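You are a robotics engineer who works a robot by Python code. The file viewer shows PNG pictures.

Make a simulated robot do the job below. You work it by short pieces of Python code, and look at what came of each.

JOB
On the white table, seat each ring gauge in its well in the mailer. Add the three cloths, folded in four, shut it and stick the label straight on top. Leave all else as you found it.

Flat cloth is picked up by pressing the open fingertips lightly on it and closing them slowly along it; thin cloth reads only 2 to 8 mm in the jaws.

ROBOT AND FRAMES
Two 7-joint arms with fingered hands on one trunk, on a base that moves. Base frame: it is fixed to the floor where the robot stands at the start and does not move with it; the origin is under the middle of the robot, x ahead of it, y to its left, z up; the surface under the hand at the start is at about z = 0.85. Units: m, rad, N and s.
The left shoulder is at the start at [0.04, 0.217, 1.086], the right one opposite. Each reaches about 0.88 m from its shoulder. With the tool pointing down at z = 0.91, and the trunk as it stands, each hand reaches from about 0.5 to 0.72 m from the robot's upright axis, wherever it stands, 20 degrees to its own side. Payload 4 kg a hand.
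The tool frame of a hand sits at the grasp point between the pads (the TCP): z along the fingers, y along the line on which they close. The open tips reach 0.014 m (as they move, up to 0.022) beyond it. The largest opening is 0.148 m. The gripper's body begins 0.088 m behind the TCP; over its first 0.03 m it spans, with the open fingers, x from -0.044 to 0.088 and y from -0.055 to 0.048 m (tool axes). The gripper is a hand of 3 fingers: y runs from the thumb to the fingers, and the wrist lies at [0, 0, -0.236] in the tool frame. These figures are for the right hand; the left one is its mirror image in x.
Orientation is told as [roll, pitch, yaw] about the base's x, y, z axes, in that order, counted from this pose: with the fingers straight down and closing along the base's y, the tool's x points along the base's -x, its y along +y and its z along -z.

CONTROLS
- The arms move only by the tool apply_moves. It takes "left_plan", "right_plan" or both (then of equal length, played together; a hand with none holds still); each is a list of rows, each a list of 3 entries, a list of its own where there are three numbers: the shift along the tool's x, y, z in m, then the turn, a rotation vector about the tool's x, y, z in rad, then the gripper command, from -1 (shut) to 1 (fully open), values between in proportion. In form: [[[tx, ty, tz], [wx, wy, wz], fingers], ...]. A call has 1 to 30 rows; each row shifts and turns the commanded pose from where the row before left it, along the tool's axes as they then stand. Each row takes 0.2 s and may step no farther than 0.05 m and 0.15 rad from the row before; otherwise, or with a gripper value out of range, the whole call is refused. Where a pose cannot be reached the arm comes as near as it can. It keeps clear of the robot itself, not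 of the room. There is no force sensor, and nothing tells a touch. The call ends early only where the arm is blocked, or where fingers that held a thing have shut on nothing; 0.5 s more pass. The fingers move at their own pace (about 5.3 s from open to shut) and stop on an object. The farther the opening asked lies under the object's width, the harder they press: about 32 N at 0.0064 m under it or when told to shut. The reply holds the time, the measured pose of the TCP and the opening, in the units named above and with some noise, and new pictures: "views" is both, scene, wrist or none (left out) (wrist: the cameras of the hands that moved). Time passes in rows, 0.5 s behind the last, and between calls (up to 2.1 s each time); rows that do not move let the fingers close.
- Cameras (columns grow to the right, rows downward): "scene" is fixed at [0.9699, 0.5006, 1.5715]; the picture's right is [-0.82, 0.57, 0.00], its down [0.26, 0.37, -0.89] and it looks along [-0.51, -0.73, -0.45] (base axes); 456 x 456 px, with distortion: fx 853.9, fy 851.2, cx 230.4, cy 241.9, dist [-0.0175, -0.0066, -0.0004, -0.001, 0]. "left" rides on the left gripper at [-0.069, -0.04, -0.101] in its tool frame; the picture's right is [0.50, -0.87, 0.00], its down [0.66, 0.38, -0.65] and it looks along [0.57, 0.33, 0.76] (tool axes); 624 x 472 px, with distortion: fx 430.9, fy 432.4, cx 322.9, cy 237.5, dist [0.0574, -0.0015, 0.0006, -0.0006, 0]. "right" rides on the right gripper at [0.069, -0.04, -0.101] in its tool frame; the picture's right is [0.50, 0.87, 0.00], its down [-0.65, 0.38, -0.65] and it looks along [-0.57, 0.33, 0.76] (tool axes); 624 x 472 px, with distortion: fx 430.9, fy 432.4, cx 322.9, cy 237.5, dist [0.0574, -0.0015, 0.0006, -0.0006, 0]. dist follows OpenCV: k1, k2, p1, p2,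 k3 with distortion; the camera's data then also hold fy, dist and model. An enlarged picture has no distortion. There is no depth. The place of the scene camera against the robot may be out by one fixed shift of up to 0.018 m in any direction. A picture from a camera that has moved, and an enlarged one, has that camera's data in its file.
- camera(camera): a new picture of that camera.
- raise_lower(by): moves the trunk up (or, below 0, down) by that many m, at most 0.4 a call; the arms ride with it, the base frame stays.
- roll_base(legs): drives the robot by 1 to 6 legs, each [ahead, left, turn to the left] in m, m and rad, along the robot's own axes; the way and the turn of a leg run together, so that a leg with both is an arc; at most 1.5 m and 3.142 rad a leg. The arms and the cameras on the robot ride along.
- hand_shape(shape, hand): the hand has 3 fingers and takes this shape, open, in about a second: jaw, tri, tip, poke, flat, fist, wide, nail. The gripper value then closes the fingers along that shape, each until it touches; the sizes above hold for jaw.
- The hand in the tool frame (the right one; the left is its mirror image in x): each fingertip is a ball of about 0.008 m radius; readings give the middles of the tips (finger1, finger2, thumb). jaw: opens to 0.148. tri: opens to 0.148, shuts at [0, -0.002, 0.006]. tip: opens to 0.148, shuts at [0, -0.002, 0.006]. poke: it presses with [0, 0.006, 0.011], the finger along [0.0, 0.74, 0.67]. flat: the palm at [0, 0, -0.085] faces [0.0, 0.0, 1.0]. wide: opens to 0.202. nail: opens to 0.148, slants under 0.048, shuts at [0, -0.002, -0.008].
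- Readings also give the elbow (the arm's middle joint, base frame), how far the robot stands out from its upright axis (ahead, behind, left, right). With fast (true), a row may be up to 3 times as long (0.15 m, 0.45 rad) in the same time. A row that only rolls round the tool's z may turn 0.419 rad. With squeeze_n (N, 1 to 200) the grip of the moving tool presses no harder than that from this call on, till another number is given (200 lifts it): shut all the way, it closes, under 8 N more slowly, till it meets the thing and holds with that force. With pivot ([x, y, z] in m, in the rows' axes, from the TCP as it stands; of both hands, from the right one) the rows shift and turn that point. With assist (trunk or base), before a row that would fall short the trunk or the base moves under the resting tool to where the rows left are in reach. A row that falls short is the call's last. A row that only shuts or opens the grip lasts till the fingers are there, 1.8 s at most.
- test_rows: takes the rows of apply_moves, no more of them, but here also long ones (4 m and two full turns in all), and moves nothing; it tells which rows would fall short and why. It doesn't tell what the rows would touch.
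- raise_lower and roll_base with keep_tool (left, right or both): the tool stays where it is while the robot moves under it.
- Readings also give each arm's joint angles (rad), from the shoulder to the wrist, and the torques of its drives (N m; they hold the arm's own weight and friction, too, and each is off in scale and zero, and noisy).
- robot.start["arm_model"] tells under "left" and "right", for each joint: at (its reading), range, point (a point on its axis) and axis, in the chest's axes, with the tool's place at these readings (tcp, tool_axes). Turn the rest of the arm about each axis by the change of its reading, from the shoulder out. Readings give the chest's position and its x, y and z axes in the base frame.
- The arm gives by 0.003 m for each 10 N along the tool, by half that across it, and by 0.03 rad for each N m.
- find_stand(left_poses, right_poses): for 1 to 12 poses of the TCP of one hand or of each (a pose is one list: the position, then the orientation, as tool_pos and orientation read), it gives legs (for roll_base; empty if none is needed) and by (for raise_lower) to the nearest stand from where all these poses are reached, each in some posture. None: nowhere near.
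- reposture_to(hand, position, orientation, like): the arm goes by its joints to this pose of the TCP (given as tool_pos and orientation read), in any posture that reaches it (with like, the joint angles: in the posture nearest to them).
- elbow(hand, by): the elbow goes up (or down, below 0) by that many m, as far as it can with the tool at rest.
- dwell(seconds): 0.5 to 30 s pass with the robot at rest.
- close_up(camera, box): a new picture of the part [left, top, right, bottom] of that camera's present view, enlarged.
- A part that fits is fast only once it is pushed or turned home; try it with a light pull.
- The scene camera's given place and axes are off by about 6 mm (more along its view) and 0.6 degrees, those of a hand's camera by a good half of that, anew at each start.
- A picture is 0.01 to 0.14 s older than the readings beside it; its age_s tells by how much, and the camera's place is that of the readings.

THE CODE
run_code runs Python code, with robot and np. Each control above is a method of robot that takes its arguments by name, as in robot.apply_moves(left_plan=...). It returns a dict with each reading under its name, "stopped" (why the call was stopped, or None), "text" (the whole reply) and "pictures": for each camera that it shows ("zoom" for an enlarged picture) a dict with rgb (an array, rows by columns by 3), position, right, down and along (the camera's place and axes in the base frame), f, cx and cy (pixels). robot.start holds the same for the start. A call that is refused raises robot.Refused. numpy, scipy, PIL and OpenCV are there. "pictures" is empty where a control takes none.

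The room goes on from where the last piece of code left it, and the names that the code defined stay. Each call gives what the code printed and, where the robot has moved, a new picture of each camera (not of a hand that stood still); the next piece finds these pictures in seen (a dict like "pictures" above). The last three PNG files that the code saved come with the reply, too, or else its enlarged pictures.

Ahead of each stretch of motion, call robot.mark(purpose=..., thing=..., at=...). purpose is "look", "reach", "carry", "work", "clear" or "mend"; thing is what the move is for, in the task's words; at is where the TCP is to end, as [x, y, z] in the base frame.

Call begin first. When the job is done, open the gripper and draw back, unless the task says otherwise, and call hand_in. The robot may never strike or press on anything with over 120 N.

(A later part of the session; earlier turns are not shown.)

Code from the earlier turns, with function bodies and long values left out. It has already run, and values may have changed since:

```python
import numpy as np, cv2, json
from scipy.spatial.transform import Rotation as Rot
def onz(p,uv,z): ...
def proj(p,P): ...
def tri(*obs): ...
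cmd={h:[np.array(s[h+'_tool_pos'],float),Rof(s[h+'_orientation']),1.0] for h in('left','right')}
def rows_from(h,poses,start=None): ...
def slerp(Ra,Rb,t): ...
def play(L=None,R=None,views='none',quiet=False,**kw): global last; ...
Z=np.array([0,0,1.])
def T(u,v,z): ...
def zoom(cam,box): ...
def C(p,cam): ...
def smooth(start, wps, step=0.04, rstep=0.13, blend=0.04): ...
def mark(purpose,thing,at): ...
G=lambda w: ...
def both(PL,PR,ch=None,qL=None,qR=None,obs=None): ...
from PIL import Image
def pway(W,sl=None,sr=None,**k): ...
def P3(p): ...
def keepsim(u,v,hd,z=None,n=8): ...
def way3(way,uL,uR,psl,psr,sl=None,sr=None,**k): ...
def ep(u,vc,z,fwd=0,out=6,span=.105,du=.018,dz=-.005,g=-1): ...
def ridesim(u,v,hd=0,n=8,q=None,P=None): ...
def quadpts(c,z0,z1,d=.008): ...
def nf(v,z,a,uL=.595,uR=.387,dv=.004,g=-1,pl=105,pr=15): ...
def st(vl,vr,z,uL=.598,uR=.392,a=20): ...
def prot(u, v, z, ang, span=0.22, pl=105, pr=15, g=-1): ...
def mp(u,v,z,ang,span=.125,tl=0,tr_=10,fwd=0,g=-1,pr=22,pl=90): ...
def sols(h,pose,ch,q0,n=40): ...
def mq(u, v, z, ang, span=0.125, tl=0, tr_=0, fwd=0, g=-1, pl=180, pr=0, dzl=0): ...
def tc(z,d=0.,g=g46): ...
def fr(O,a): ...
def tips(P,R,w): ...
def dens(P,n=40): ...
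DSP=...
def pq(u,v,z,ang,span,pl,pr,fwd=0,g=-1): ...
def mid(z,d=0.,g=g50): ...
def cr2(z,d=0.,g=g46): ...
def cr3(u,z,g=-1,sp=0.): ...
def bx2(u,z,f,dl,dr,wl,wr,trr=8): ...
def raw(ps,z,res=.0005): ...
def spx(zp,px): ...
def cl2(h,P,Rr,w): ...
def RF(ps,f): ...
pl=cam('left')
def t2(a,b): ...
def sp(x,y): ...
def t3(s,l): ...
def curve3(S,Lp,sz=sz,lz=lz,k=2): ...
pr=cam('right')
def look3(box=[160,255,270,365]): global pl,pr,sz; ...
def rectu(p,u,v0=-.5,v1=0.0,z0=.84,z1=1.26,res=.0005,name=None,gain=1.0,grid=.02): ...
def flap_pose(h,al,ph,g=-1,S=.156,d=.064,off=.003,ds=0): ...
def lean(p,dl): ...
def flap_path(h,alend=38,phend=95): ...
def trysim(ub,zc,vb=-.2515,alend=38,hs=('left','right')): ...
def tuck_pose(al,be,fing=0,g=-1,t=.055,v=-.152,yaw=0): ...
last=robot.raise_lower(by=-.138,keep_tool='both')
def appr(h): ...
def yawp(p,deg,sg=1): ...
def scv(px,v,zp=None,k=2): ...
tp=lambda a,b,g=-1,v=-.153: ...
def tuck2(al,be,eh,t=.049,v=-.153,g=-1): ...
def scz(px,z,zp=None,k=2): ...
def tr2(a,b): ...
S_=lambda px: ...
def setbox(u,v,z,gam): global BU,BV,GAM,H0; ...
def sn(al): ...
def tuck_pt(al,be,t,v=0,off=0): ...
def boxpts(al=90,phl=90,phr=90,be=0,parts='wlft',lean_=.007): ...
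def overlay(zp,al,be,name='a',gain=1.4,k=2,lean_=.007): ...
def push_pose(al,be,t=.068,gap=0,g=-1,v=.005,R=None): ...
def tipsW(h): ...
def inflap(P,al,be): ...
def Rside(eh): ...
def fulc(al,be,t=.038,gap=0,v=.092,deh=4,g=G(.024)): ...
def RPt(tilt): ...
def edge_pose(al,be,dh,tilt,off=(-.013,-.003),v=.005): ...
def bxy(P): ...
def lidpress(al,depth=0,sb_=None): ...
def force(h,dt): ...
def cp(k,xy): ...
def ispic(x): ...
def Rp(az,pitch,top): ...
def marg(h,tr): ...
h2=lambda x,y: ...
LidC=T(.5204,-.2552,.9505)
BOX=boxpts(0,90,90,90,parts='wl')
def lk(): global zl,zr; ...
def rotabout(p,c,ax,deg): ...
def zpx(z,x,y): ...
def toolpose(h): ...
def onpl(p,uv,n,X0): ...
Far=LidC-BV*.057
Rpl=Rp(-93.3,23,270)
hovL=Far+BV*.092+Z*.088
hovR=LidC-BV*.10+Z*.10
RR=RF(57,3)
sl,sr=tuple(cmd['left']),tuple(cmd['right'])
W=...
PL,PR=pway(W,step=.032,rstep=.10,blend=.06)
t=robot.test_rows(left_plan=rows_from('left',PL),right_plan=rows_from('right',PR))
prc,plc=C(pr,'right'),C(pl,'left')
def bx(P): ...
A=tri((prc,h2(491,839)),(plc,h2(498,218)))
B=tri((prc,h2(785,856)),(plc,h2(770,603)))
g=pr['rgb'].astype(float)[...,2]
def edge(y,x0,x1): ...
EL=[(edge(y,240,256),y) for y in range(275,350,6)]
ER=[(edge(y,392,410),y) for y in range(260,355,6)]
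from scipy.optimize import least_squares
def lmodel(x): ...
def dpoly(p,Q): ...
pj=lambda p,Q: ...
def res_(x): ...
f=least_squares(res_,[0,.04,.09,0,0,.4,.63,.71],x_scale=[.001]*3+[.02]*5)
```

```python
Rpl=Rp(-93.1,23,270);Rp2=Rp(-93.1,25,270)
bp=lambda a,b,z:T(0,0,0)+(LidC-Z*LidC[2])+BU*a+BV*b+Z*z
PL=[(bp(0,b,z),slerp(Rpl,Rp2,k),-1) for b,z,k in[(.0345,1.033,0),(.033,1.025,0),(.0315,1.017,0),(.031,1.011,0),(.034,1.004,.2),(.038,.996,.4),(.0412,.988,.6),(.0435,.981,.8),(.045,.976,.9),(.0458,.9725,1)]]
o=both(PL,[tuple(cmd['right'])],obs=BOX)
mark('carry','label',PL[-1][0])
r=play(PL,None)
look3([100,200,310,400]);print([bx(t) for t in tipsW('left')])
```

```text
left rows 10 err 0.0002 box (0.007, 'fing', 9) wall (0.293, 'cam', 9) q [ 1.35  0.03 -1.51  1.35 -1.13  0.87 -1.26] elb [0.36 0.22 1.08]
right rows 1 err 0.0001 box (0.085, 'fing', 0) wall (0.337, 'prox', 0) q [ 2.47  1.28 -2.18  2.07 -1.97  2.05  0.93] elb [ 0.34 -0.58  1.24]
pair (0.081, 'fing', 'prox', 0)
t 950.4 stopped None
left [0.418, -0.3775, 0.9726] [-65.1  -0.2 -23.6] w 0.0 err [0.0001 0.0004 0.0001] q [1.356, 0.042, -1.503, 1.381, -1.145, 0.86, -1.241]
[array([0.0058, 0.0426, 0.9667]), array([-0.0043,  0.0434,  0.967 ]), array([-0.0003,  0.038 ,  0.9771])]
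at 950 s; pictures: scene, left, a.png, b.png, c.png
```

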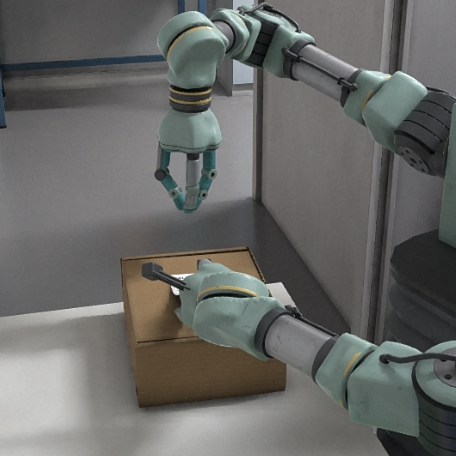

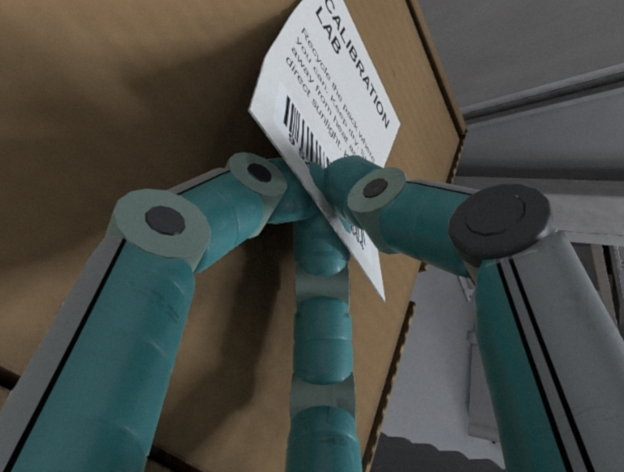

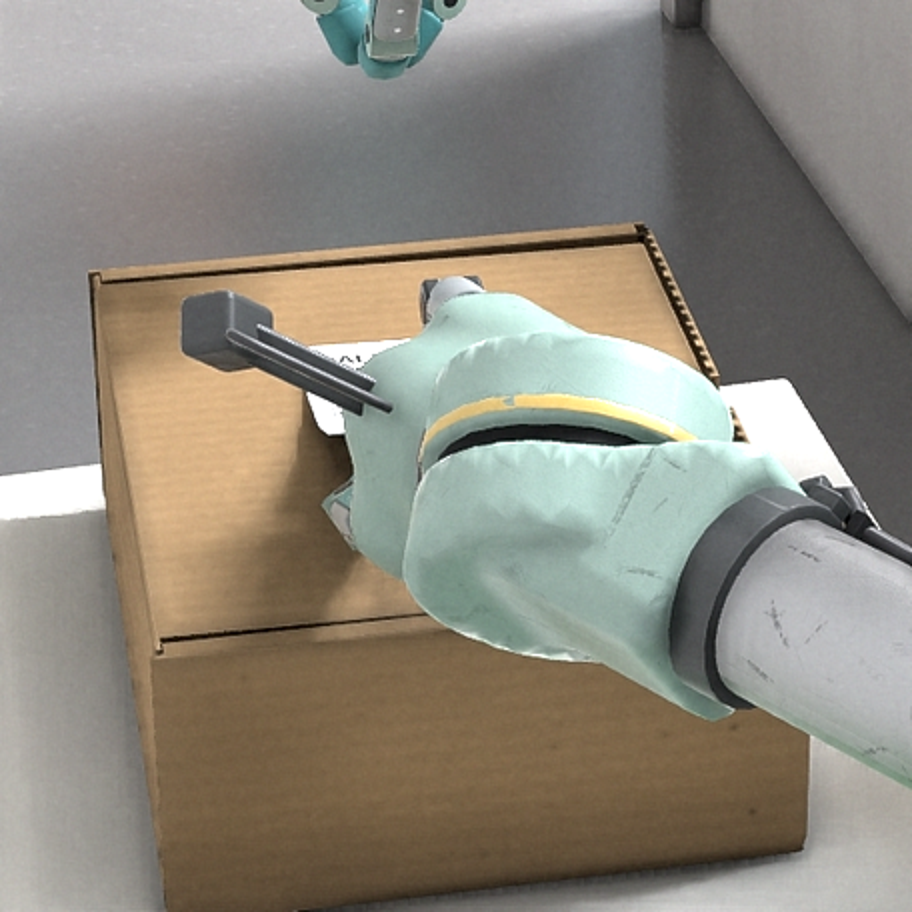

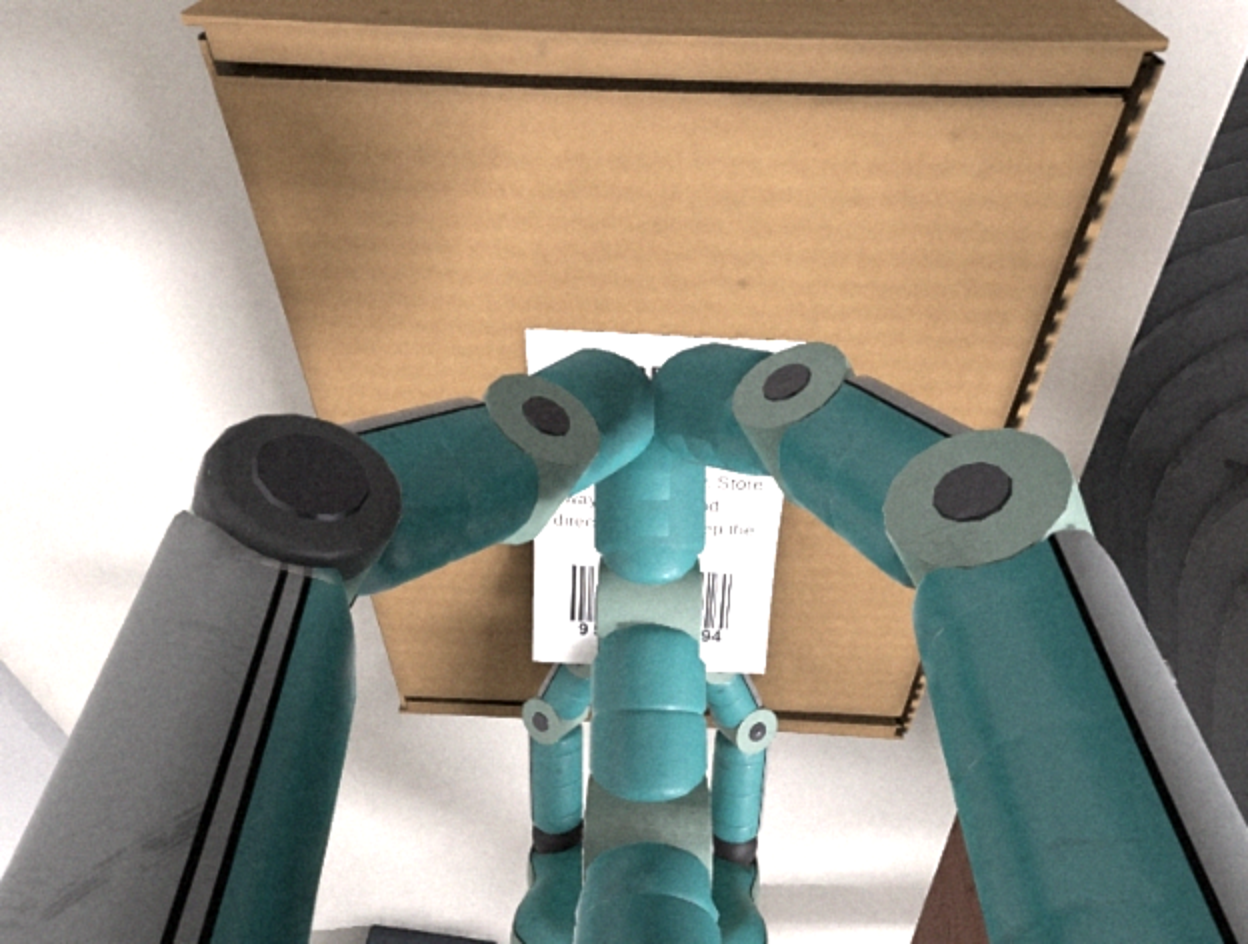

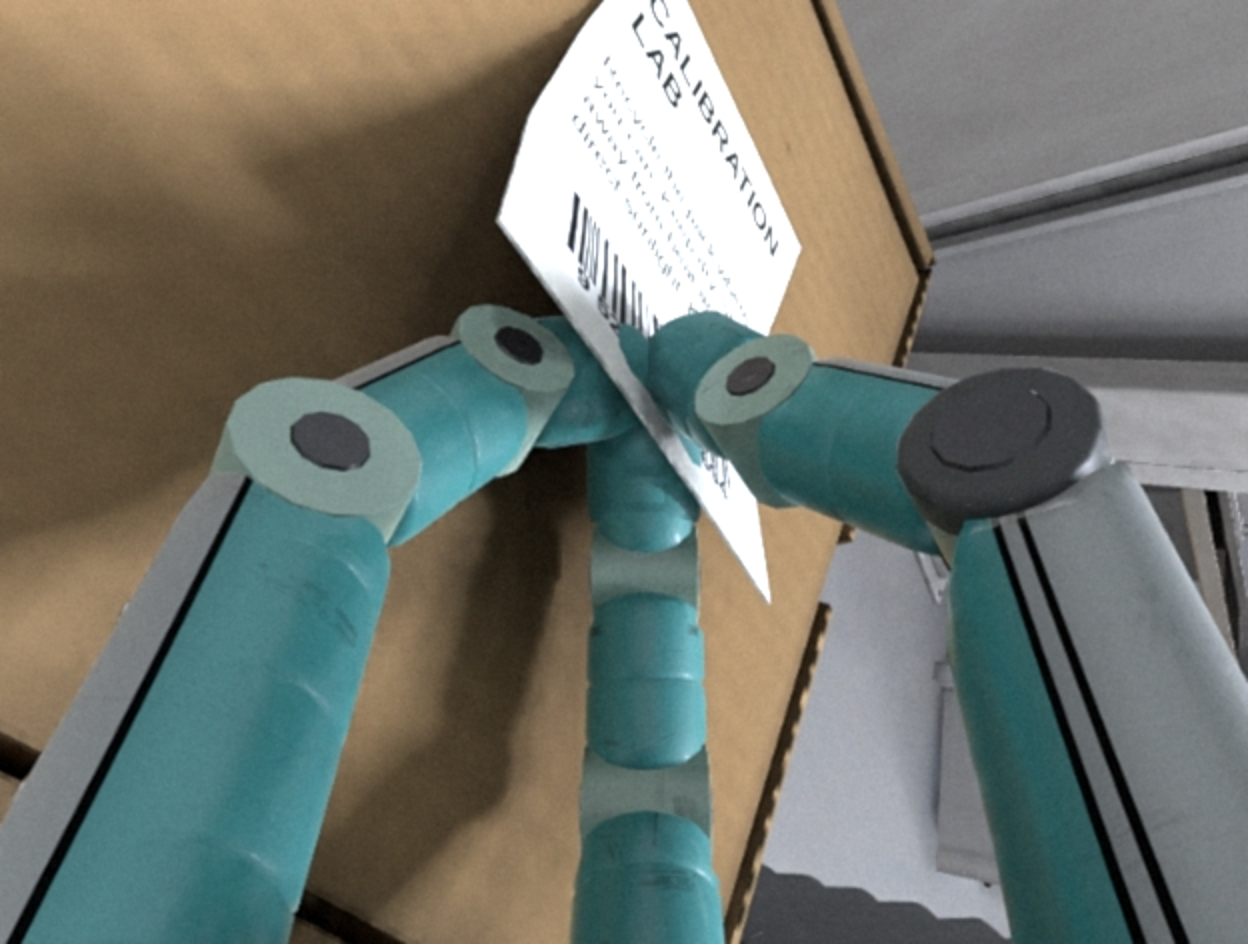

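```python
prc,plc=C(pr,'right'),C(pl,'left')
for px in[(526,328),(660,334.5),(800,341)]:print(bx(np.ravel(onz(prc,h2(*px),.9515))))
print('near',[bx(tri((prc,h2(*a)),(plc,h2(*b)))[0]) for a,b in[((533,661),(498,218)),((766,673),(770,603))]])
print('far R corner from left cam',bx(np.ravel(onz(plc,h2(801,248),.9515))))
RR=RF(57,0)
pA=bp(0,-.039,.9655)
PR=smooth(tuple(cmd['right']),[(pA+Z*.03-BV*.005,RR,-1),(pA+Z*.005,RR,-1)],step=.025,blend=.02)
o=both([tuple(cmd['left'])],PR,obs=BOX)
```

```text
[ 0.0357 -0.0581  0.9515]
[-0.0005 -0.0576  0.9515]
[-0.0381 -0.0571  0.9515]
near [array([0.0387, 0.0525, 0.9783]), array([-0.0379,  0.0527,  0.9775])]
far R corner from left cam [-0.0358 -0.051   0.9515]
left rows 1 err 0.0001 box (0.007, 'fing', 0) wall (0.293, 'cam', 0) q [ 1.35  0.03 -1.5   1.35 -1.14  0.87 -1.25] elb [0.36 0.22 1.08]
right rows 5 err 0.0 box (0.005, 'fing', 4) wall (0.331, 'prox', 3) q [ 2.16  1.14 -2.14  2.12 -1.91  1.73  1.25] elb [ 0.39 -0.54  1.24]
pair (0.027, 'fing', 'prox', 4)
at 950 s; pictures: none, as the robot has not moved
```

```python
mark('work','label',pA-Z*.003)
r=play(None,PR+[(pA+Z*.002,RR,-1)]);tq0=np.array(last['right_joint torques']);z0=last['right_tool_pos'][2]
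r=play(None,[(pA,RR,-1),(pA-Z*.0015,RR,-1),(pA-Z*.003,RR,-1),(pA-Z*.003,RR,-1)])
print(force('right',np.array(last['right_joint torques'])-tq0),[bx(t) for t in tipsW('right')])
look3([100,200,310,400])
```

```text
t 952.0 stopped None
right [0.3838, -0.4548, 0.9683] [-0.1  0.  36.7] w 0.0017 err [-0.0001  0.0008  0.0008] q [2.15, 1.152, -2.108, 2.138, -1.923, 1.747, 1.264]
t 952.9 stopped None
right [0.3831, -0.4548, 0.9649] [-0.1  0.  36.7] w 0.0017 err [-0.0008  0.0008  0.0024] q [2.142, 1.154, -2.108, 2.142, -1.929, 1.738, 1.267]
(array([ 1.4, -1.2, -3.6]), array([-0. ,  0. , -0. , -0.2,  0.3, -0. , -0.1])) [array([-0.0078, -0.0422,  0.959 ]), array([-0.001 , -0.0312,  0.9599]), array([ 0.0063, -0.0422,  0.9597])]
at 953 s; pictures: scene, right, a.png, b.png, c.png
```

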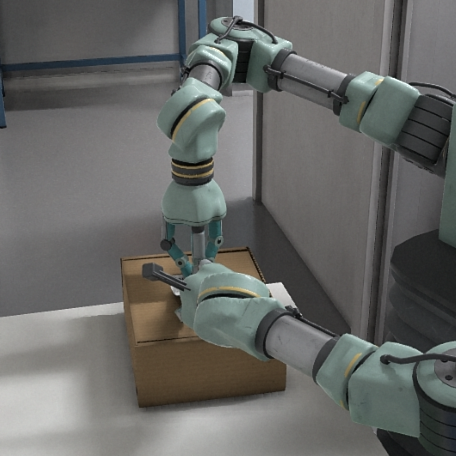

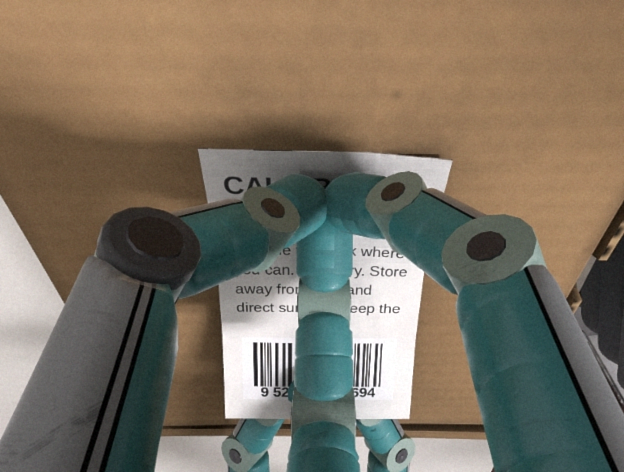

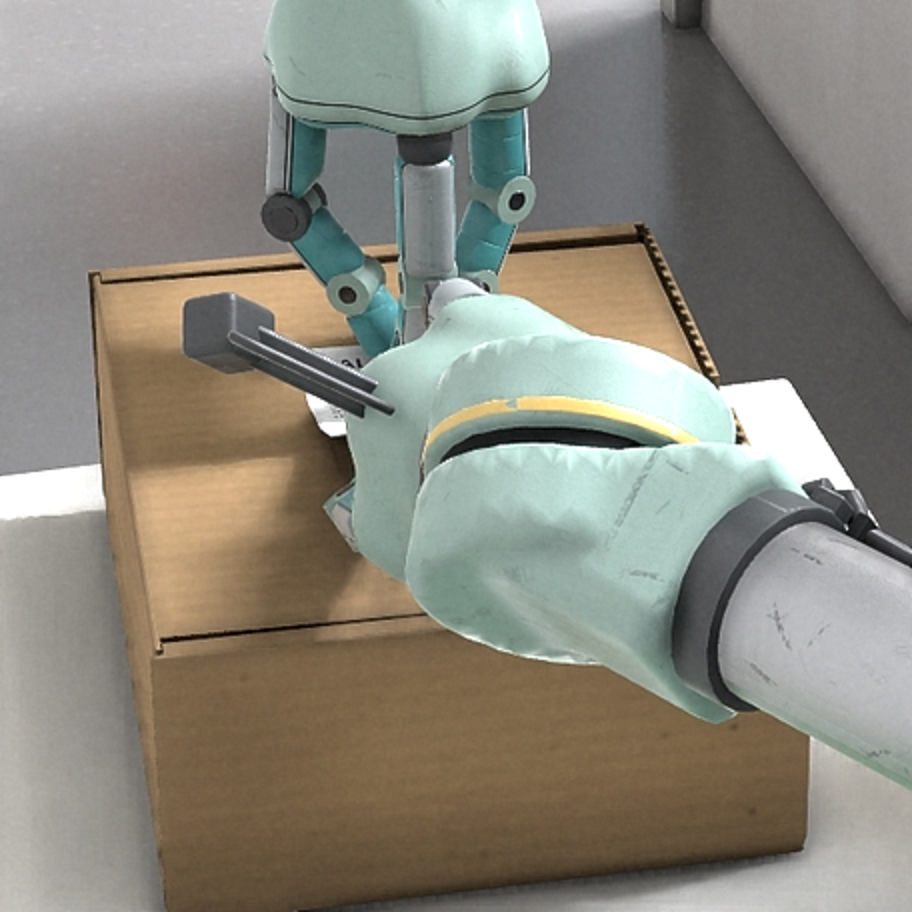

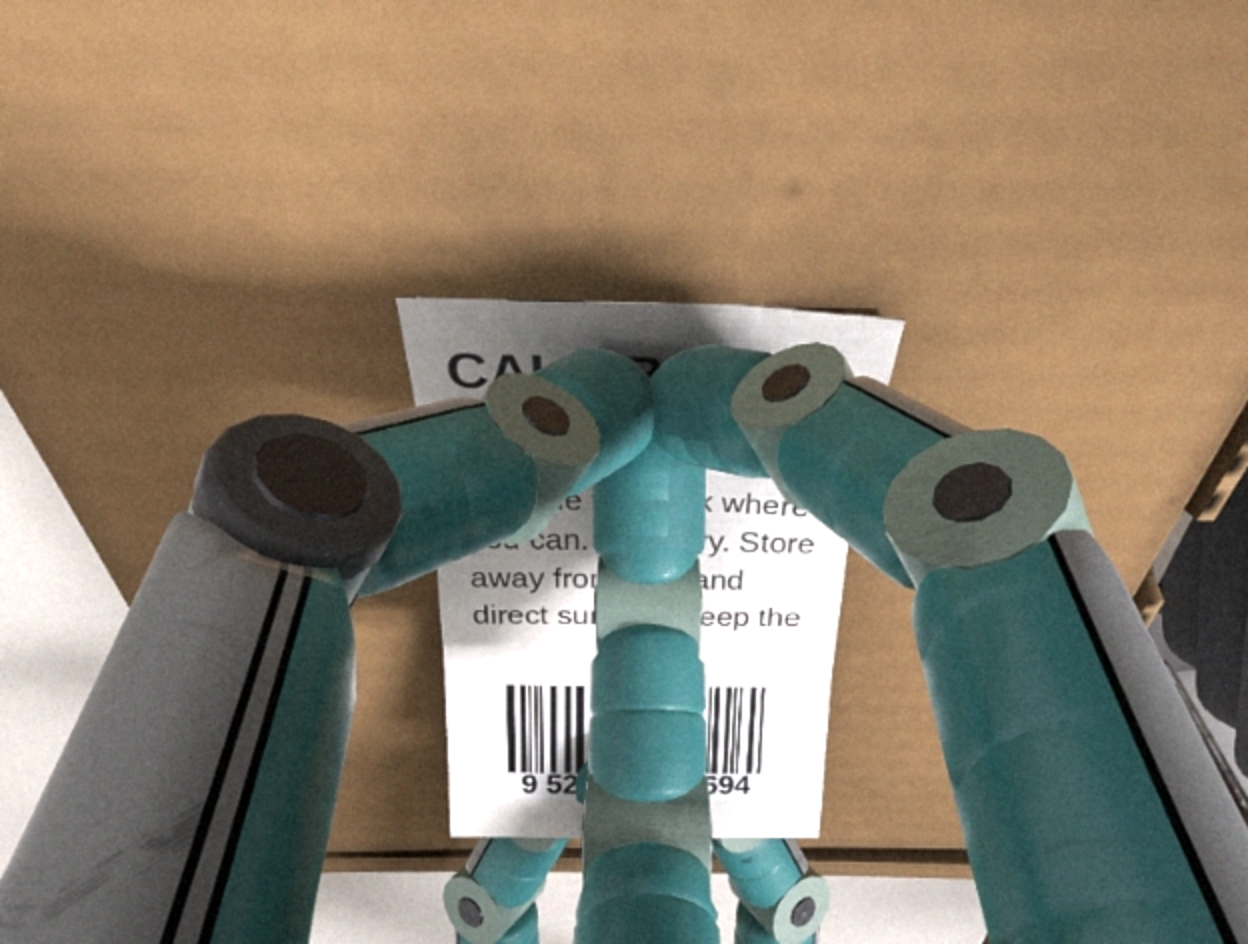

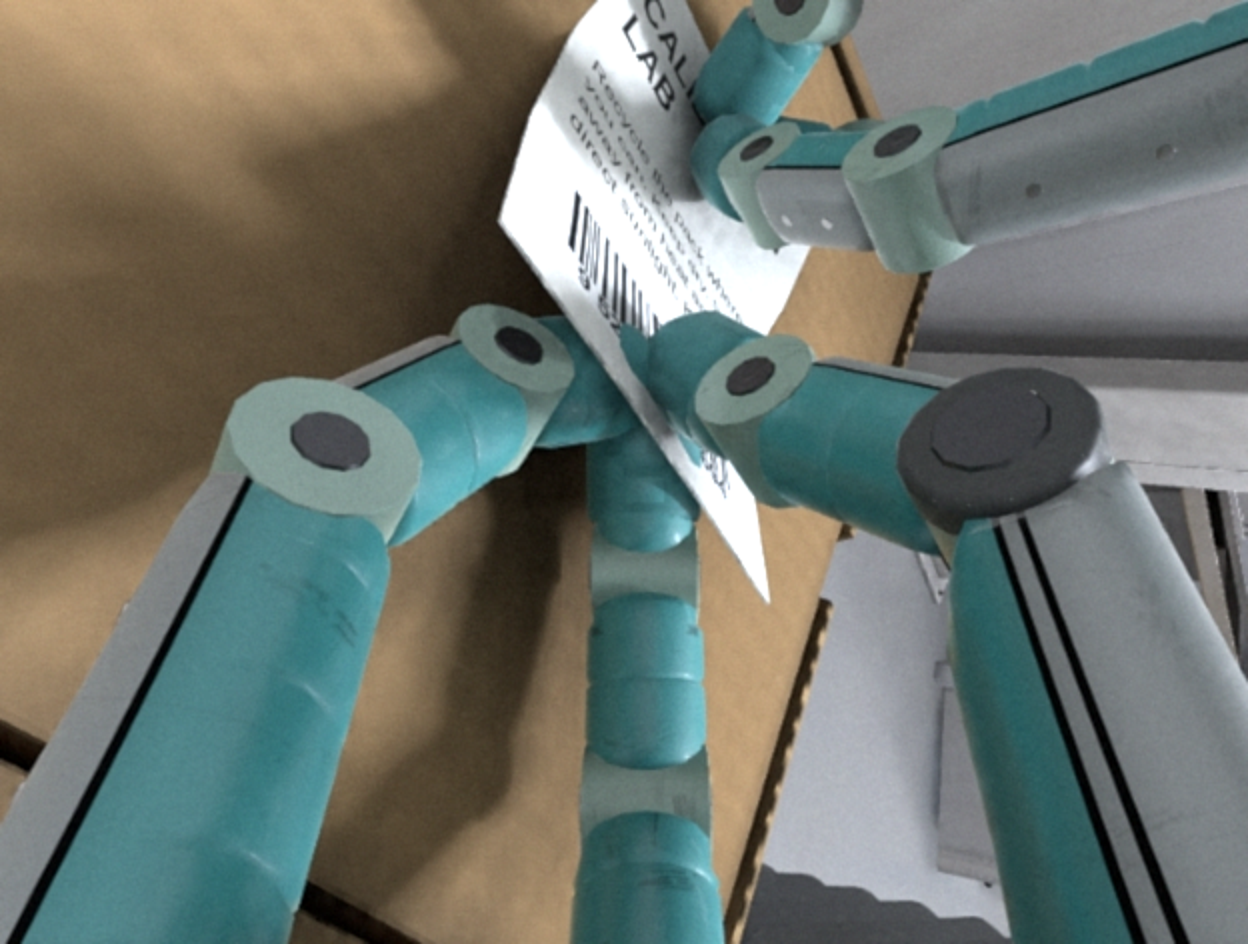

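```python
b=tuple(cmd['left'])
mark('clear','label',b[0]+BV*.045+Z*.004)
PL=[(b[0]+Z*.0005,b[1],G(w)) for w in(.006,.011,.016,.016)]+[(b[0]+BV*s+Z*z,b[1],G(.016)) for s,z in[(.004,.0005),(.01,.0005),(.018,.001),(.028,.002),(.038,.003),(.045,.004)]]
PR=[(pA-Z*.004,RR,-1),(pA-Z*.005,RR,-1)]
o=both(PL,PR,obs=BOX)
r=play(PL,PR)
print(force('right',np.array(last['right_joint torques'])-tq0),[bx(t) for t in tipsW('right')])
look3([100,200,310,400])
```

```text
left rows 10 err 0.0001 box (0.004, 'fing', 2) wall (0.29, 'cam', 9) q [ 1.35  0.13 -1.48  1.39 -1.12  0.94 -1.32] elb [0.35 0.26 1.08]
right rows 2 err 0.0 box (-0.004, 'fing', 1) wall (0.331, 'prox', 0) q [ 2.12  1.15 -2.11  2.12 -1.93  1.72  1.26] elb [ 0.39 -0.54  1.23]
pair (0.016, 'fing', 'prox', 3)
t 956.1 stopped None
left [0.4359, -0.3361, 0.9763] [-65.1  -0.2 -23.6] w 0.0174 err [ 0.      0.0006 -0.0002] q [1.356, 0.136, -1.48, 1.415, -1.129, 0.927, -1.306]
right [0.384, -0.4548, 0.963] [-0.2 -0.2 36.7] w 0.0006 err [0.0001 0.0008 0.0025] q [2.135, 1.155, -2.108, 2.142, -1.934, 1.733, 1.271]
(array([-0.4, -0.7, -4.6]), array([ 0.2, -0.1, -0.3,  0. ,  0.1, -0.1, -0.1])) [array([-0.0061, -0.0405,  0.9576]), array([-0.0009, -0.0317,  0.9588]), array([ 0.0045, -0.0406,  0.9592])]
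at 956 s; pictures: scene, left, a.png, b.png, c.png
```

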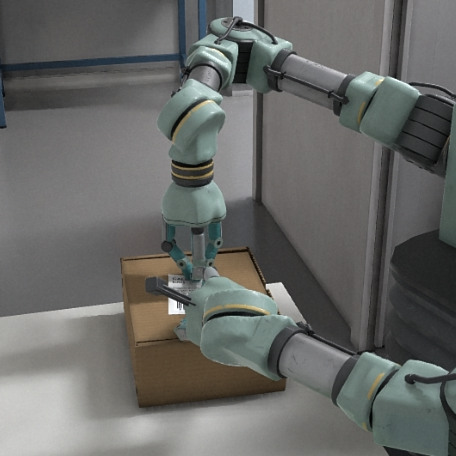

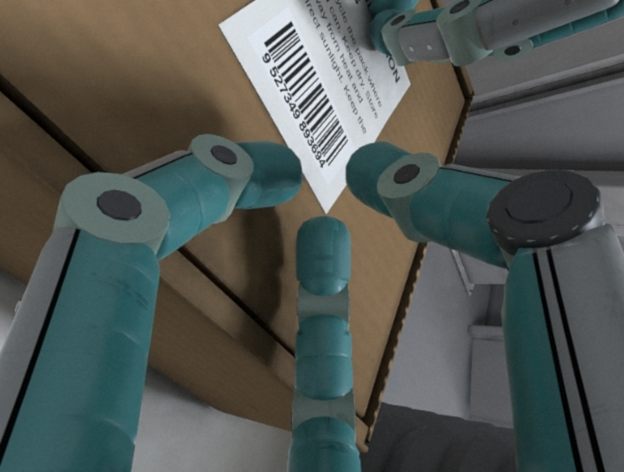

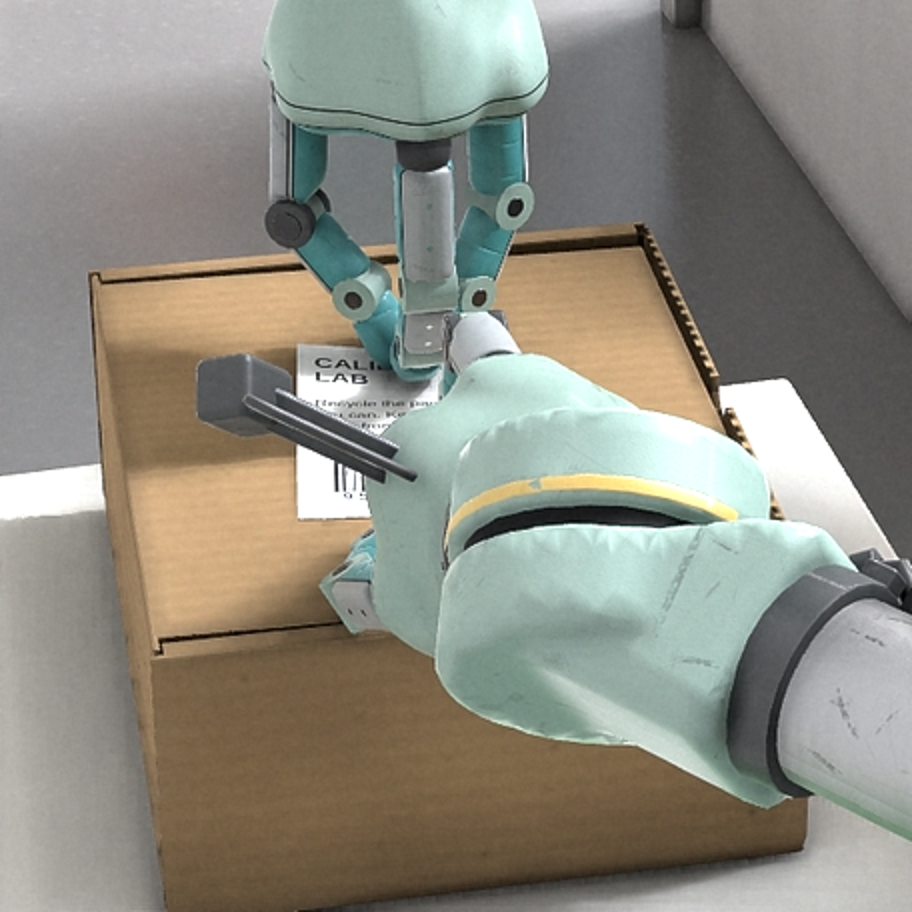

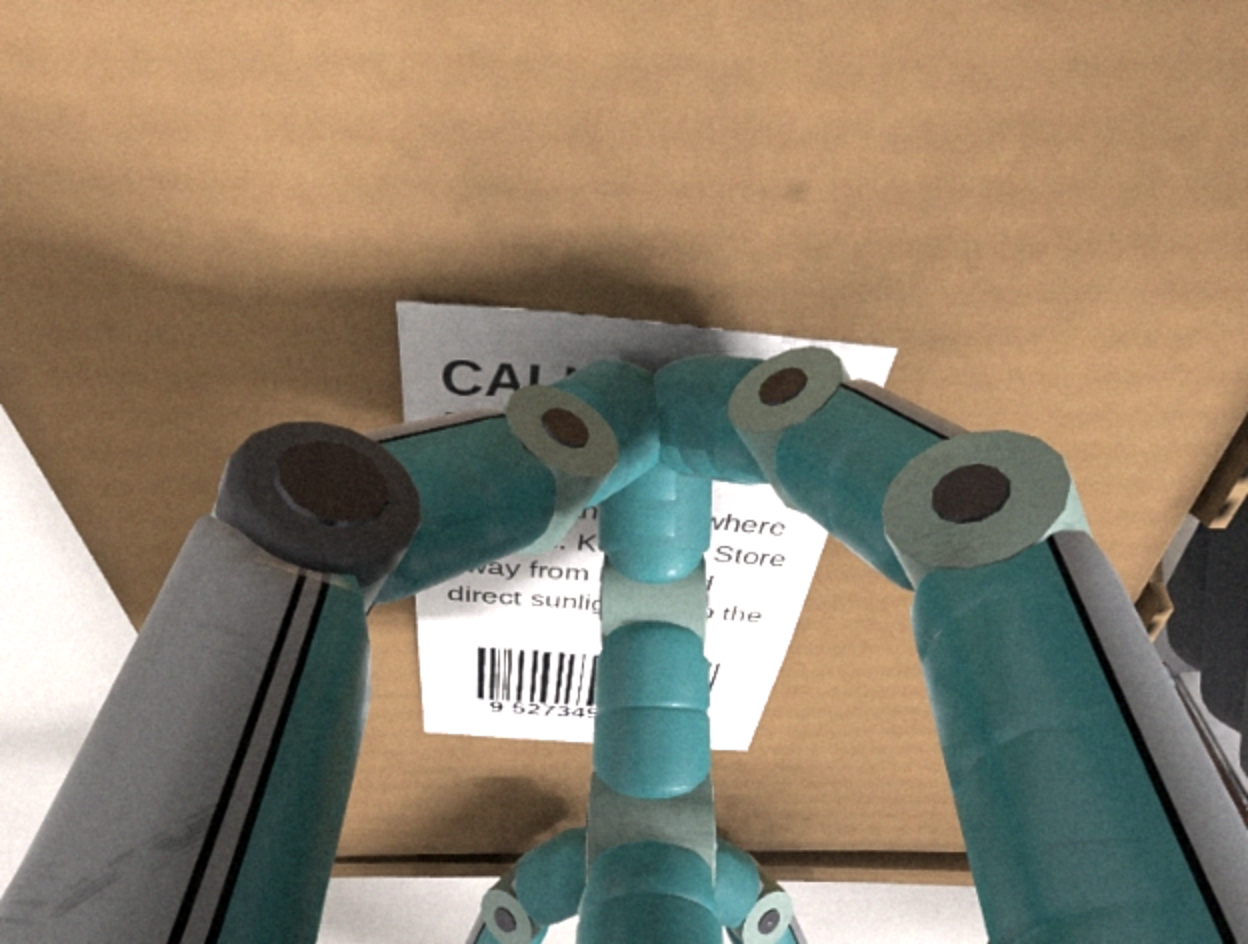

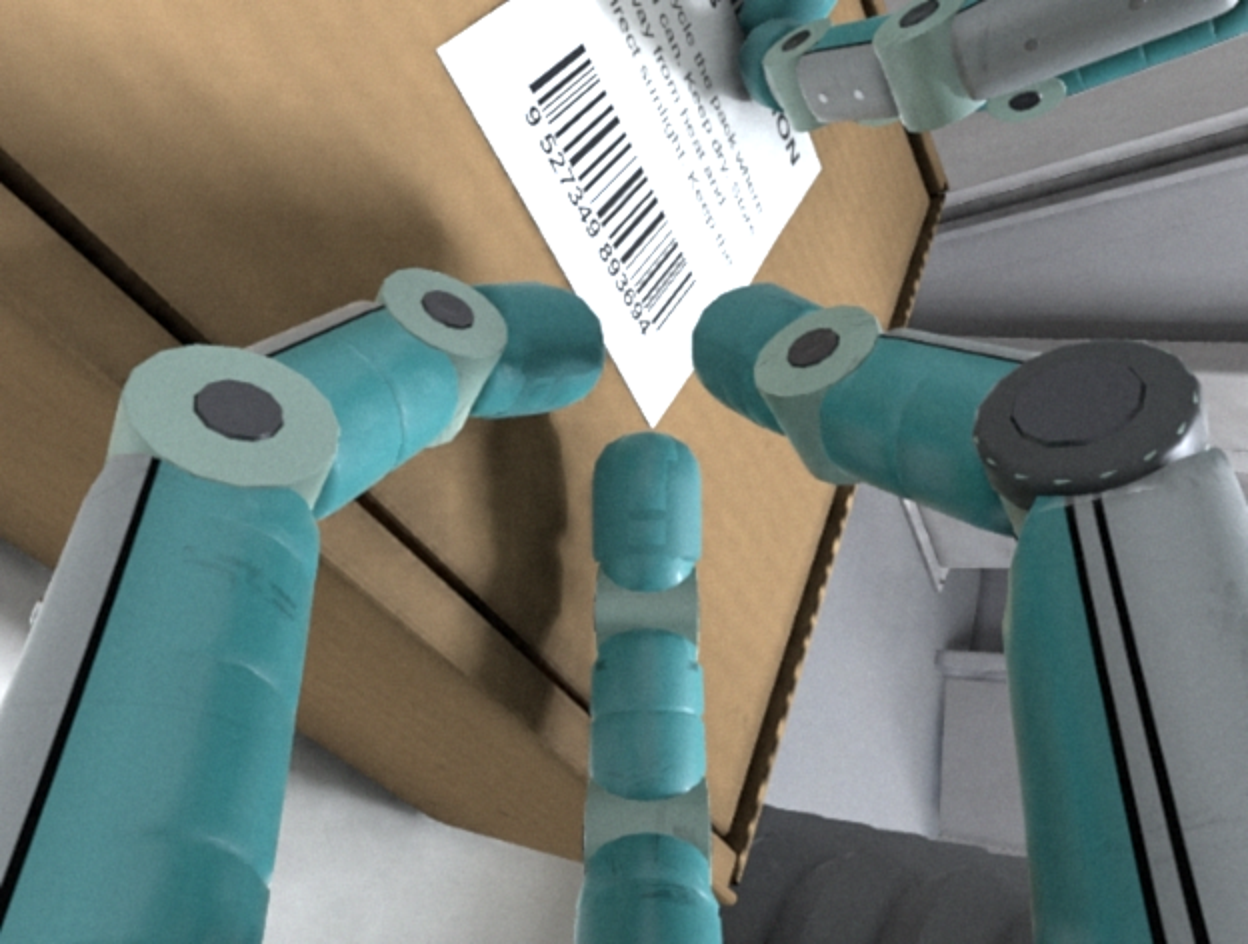

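```python
prc,plc=C(pr,'right'),C(pl,'left')
def labq(p,px,z=.950):
    Q=np.array([bx(np.ravel(onz(p,h2(*q),z))) for q in px]);print(Q)
    a=lambda i,j:np.degrees(np.arctan2(Q[i][1]-Q[j][1],Q[i][0]-Q[j][0]))
    print('far',a(0,1),'near',a(3,2),'back side',a(3,0)-90,'front side',a(2,1)-90,'size',np.linalg.norm(Q[0]-Q[1]),np.linalg.norm(Q[3]-Q[2]),np.linalg.norm(Q[3]-Q[0]),np.linalg.norm(Q[2]-Q[1]))
labq(prc,[(397,301),(897,349),(749,750),(425,732)])
print([bx(tri((prc,h2(*a)),(plc,h2(*b)))[0]) for a,b in[((425,732),(436,50)),((749,750),(653,429)),((897,349),(821,169))]])
print('wall',[bx(np.ravel(onz(prc,h2(*q),.951))) for q in[(340,876),(970,885)]])
zr=zoom('right',[170,120,480,353]);Image.fromarray(np.clip(zr['rgb']*1.1,0,255).astype(np.uint8)).resize((1248,944)).save('a.png')
zl=zoom('left',[200,0,500,227]);Image.fromarray(np.clip(zl['rgb']*1.1,0,255).astype(np.uint8)).resize((1248,944)).save('b.png')
print(last['right_fingertips'])
```

```text
[[ 0.0365 -0.0558  0.95  ]
 [-0.0392 -0.0487  0.95  ]
 [-0.0265  0.0639  0.95  ]
 [ 0.0498  0.0575  0.95  ]]
far -5.358169675153801 near -4.794713151624443 back side -6.695165896131769 front side -6.4351169345403605 size 0.07603223000806959 0.07656794368402484 0.11407795580216189 0.11331394441991682
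[array([0.0499, 0.0569, 0.9504]), array([-0.0259,  0.0649,  0.9488]), array([-0.0391, -0.0477,  0.9478])]
wall [array([0.0836, 0.1272, 0.951 ]), array([-0.0946,  0.1284,  0.951 ])]
[[0.0049, 0.0039, 0.0054], [-0.0053, 0.0038, 0.0042], [-0.0003, -0.0053, 0.0038]]
at 956 s; pictures: a.png, b.png
```

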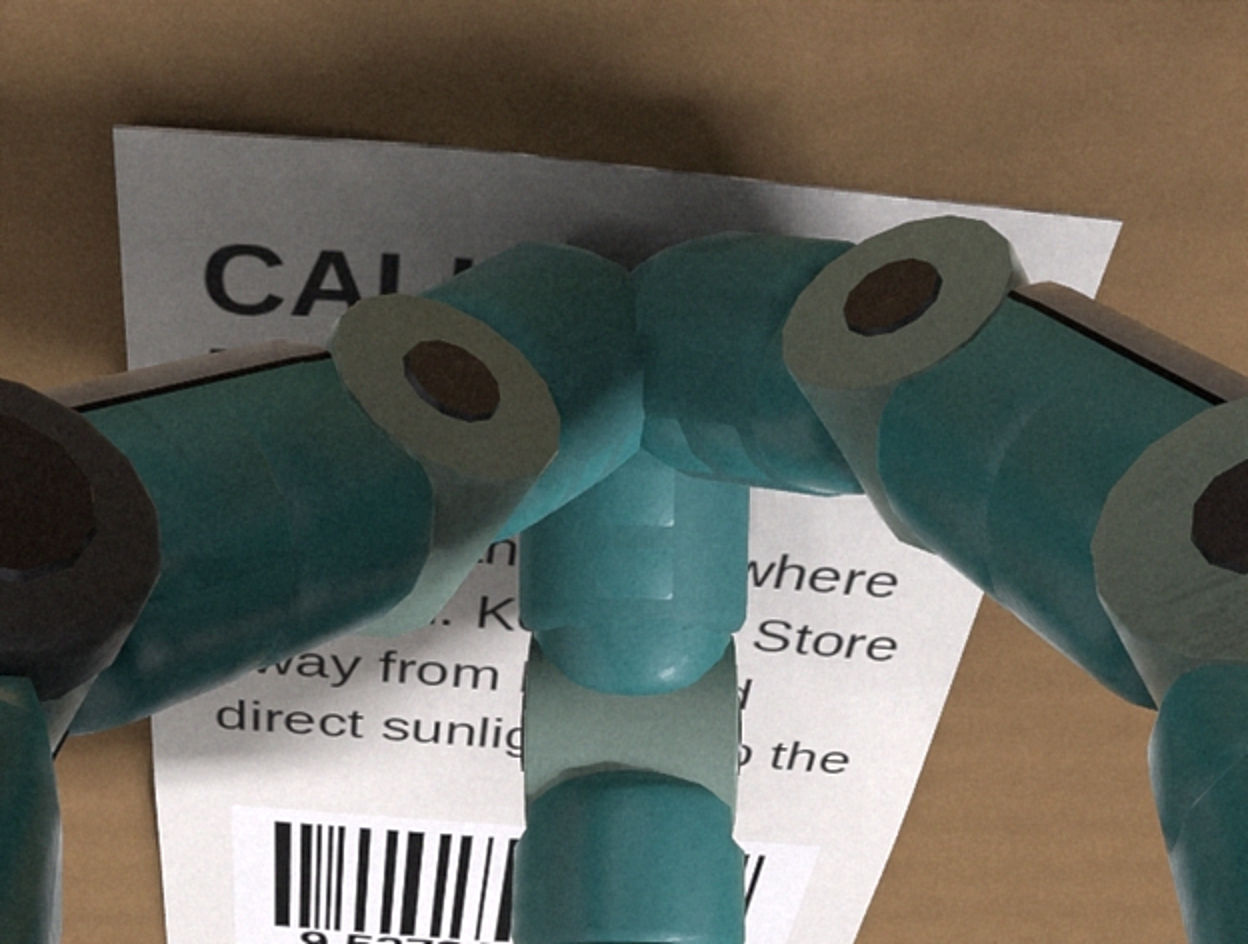

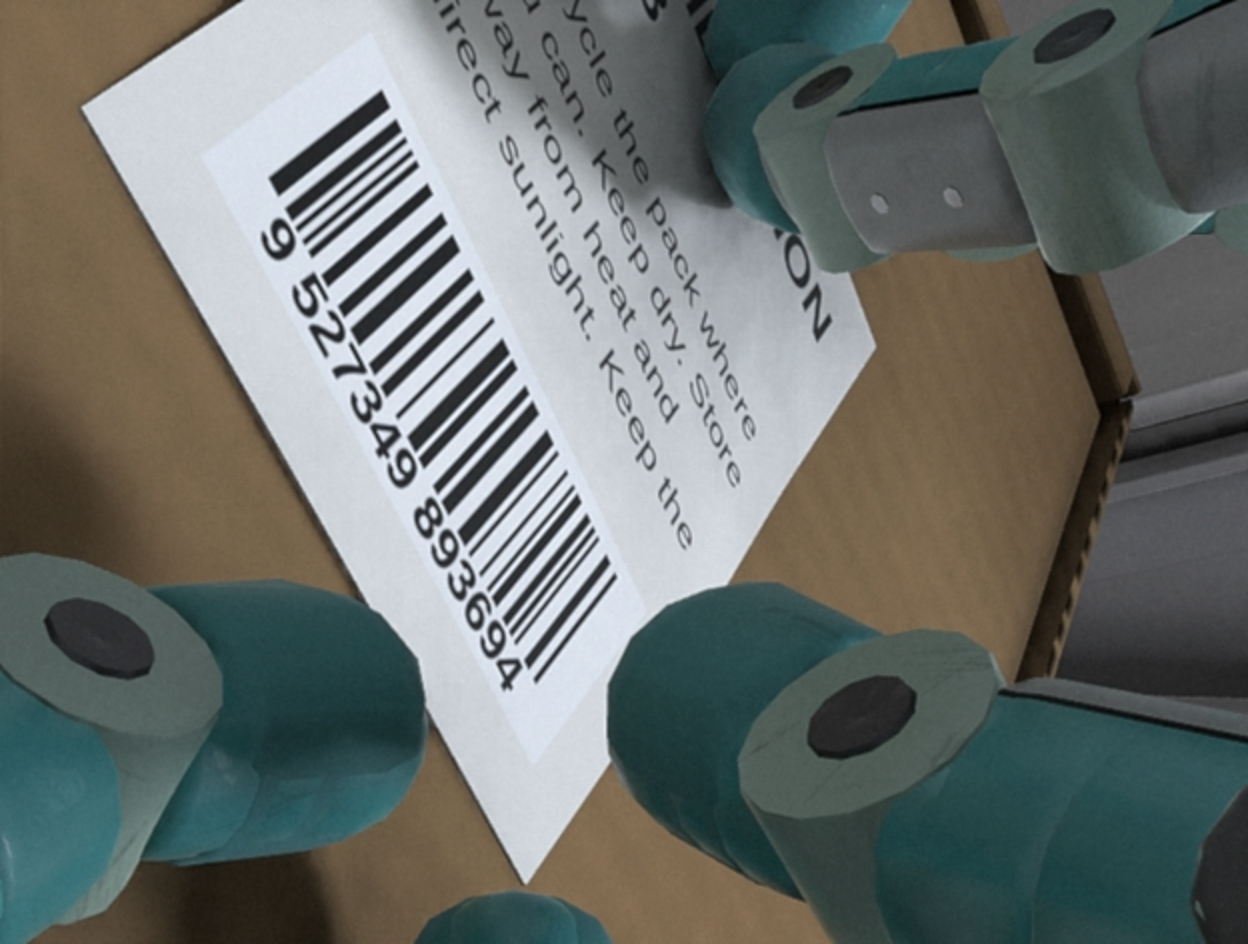

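```python
tqR=np.array(last['right_joint torques'])
b=tuple(cmd['left']);R30=Rp(-93.1,30,270);gL=b[2]
tl_=np.array(last['left_fingertips'])[:2].mean(0);off=R30@tl_;print(bx(LidC+off)-[0,0,LidC[2]])
tc=bp(.010,.044,.9497+.0082)-off
PL=smooth(b,[(tc+Z*.008+BV*.01,R30,gL),(tc+Z*.002,R30,gL)],step=.015,rstep=.05,blend=.008)
PR=[(pA-Z*.004,RR,-1),(pA-Z*.003,RR,-1)]
o=both(PL,PR,obs=BOX)
mark('mend','label',tc)
r=play(PL,PR);tq1=np.array(last['left_joint torques'])
r=play([(tc+Z*z,R30,gL) for z in(.0005,-.001)],None)
print('left',force('left',np.array(last['left_joint torques'])-tq1),[bx(t) for t in tipsW('left')])
print('right',force('right',np.array(last['right_joint torques'])-tq0),[bx(t) for t in tipsW('right')])
look3([100,200,310,400])
```

```text
[ 0.     -0.0011 -0.01  ]
left rows 4 err 0.0002 box (0.001, 'fing', 3) wall (0.283, 'cam', 2) q [ 1.41 -0.01 -1.54  1.29 -1.17  0.92 -1.23] elb [0.37 0.21 1.1 ]
right rows 2 err 0.0 box (-0.003, 'fing', 0) wall (0.331, 'prox', 0) q [ 2.12  1.15 -2.11  2.12 -1.93  1.73  1.25] elb [ 0.39 -0.54  1.23]
pair (0.018, 'fing', 'prox', 3)
t 957.4 stopped None
left [0.4272, -0.3813, 0.9697] [-60.   -0.3 -23.7] w 0.0174 err [ 0.0004  0.0012 -0.0002] q [1.415, 0.005, -1.539, 1.326, -1.176, 0.908, -1.215]
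right [0.3838, -0.4548, 0.9637] [-0.2 -0.1 36.7] w 0.0006 err [-0.0001  0.0008  0.0012] q [2.136, 1.155, -2.107, 2.143, -1.932, 1.735, 1.272]
t 958.4 stopped None
left [0.4271, -0.3814, 0.9671] [-60.   -0.4 -23.7] w 0.0165 err [0.0003 0.0011 0.0002] q [1.41, 0.003, -1.541, 1.323, -1.178, 0.908, -1.218]
left (array([ 1. , -2.6, -2.9]), array([-0.1, -0.1,  0.1, -0.2,  0.1,  0.3, -0.1])) [array([0.0243, 0.0452, 0.9591]), array([-0.0045,  0.046 ,  0.9582]), array([0.0104, 0.0336, 0.9781])]
right (array([-0.4, -1.1, -0.7]), array([ 0.3, -0.4, -0.5, -0.2,  0.3,  0. , -0.1])) [array([-0.0068, -0.0406,  0.9578]), array([-0.0017, -0.0318,  0.959 ]), array([ 0.0036, -0.0409,  0.9582])]
at 958 s; pictures: scene, left, a.png, b.png, c.png
```

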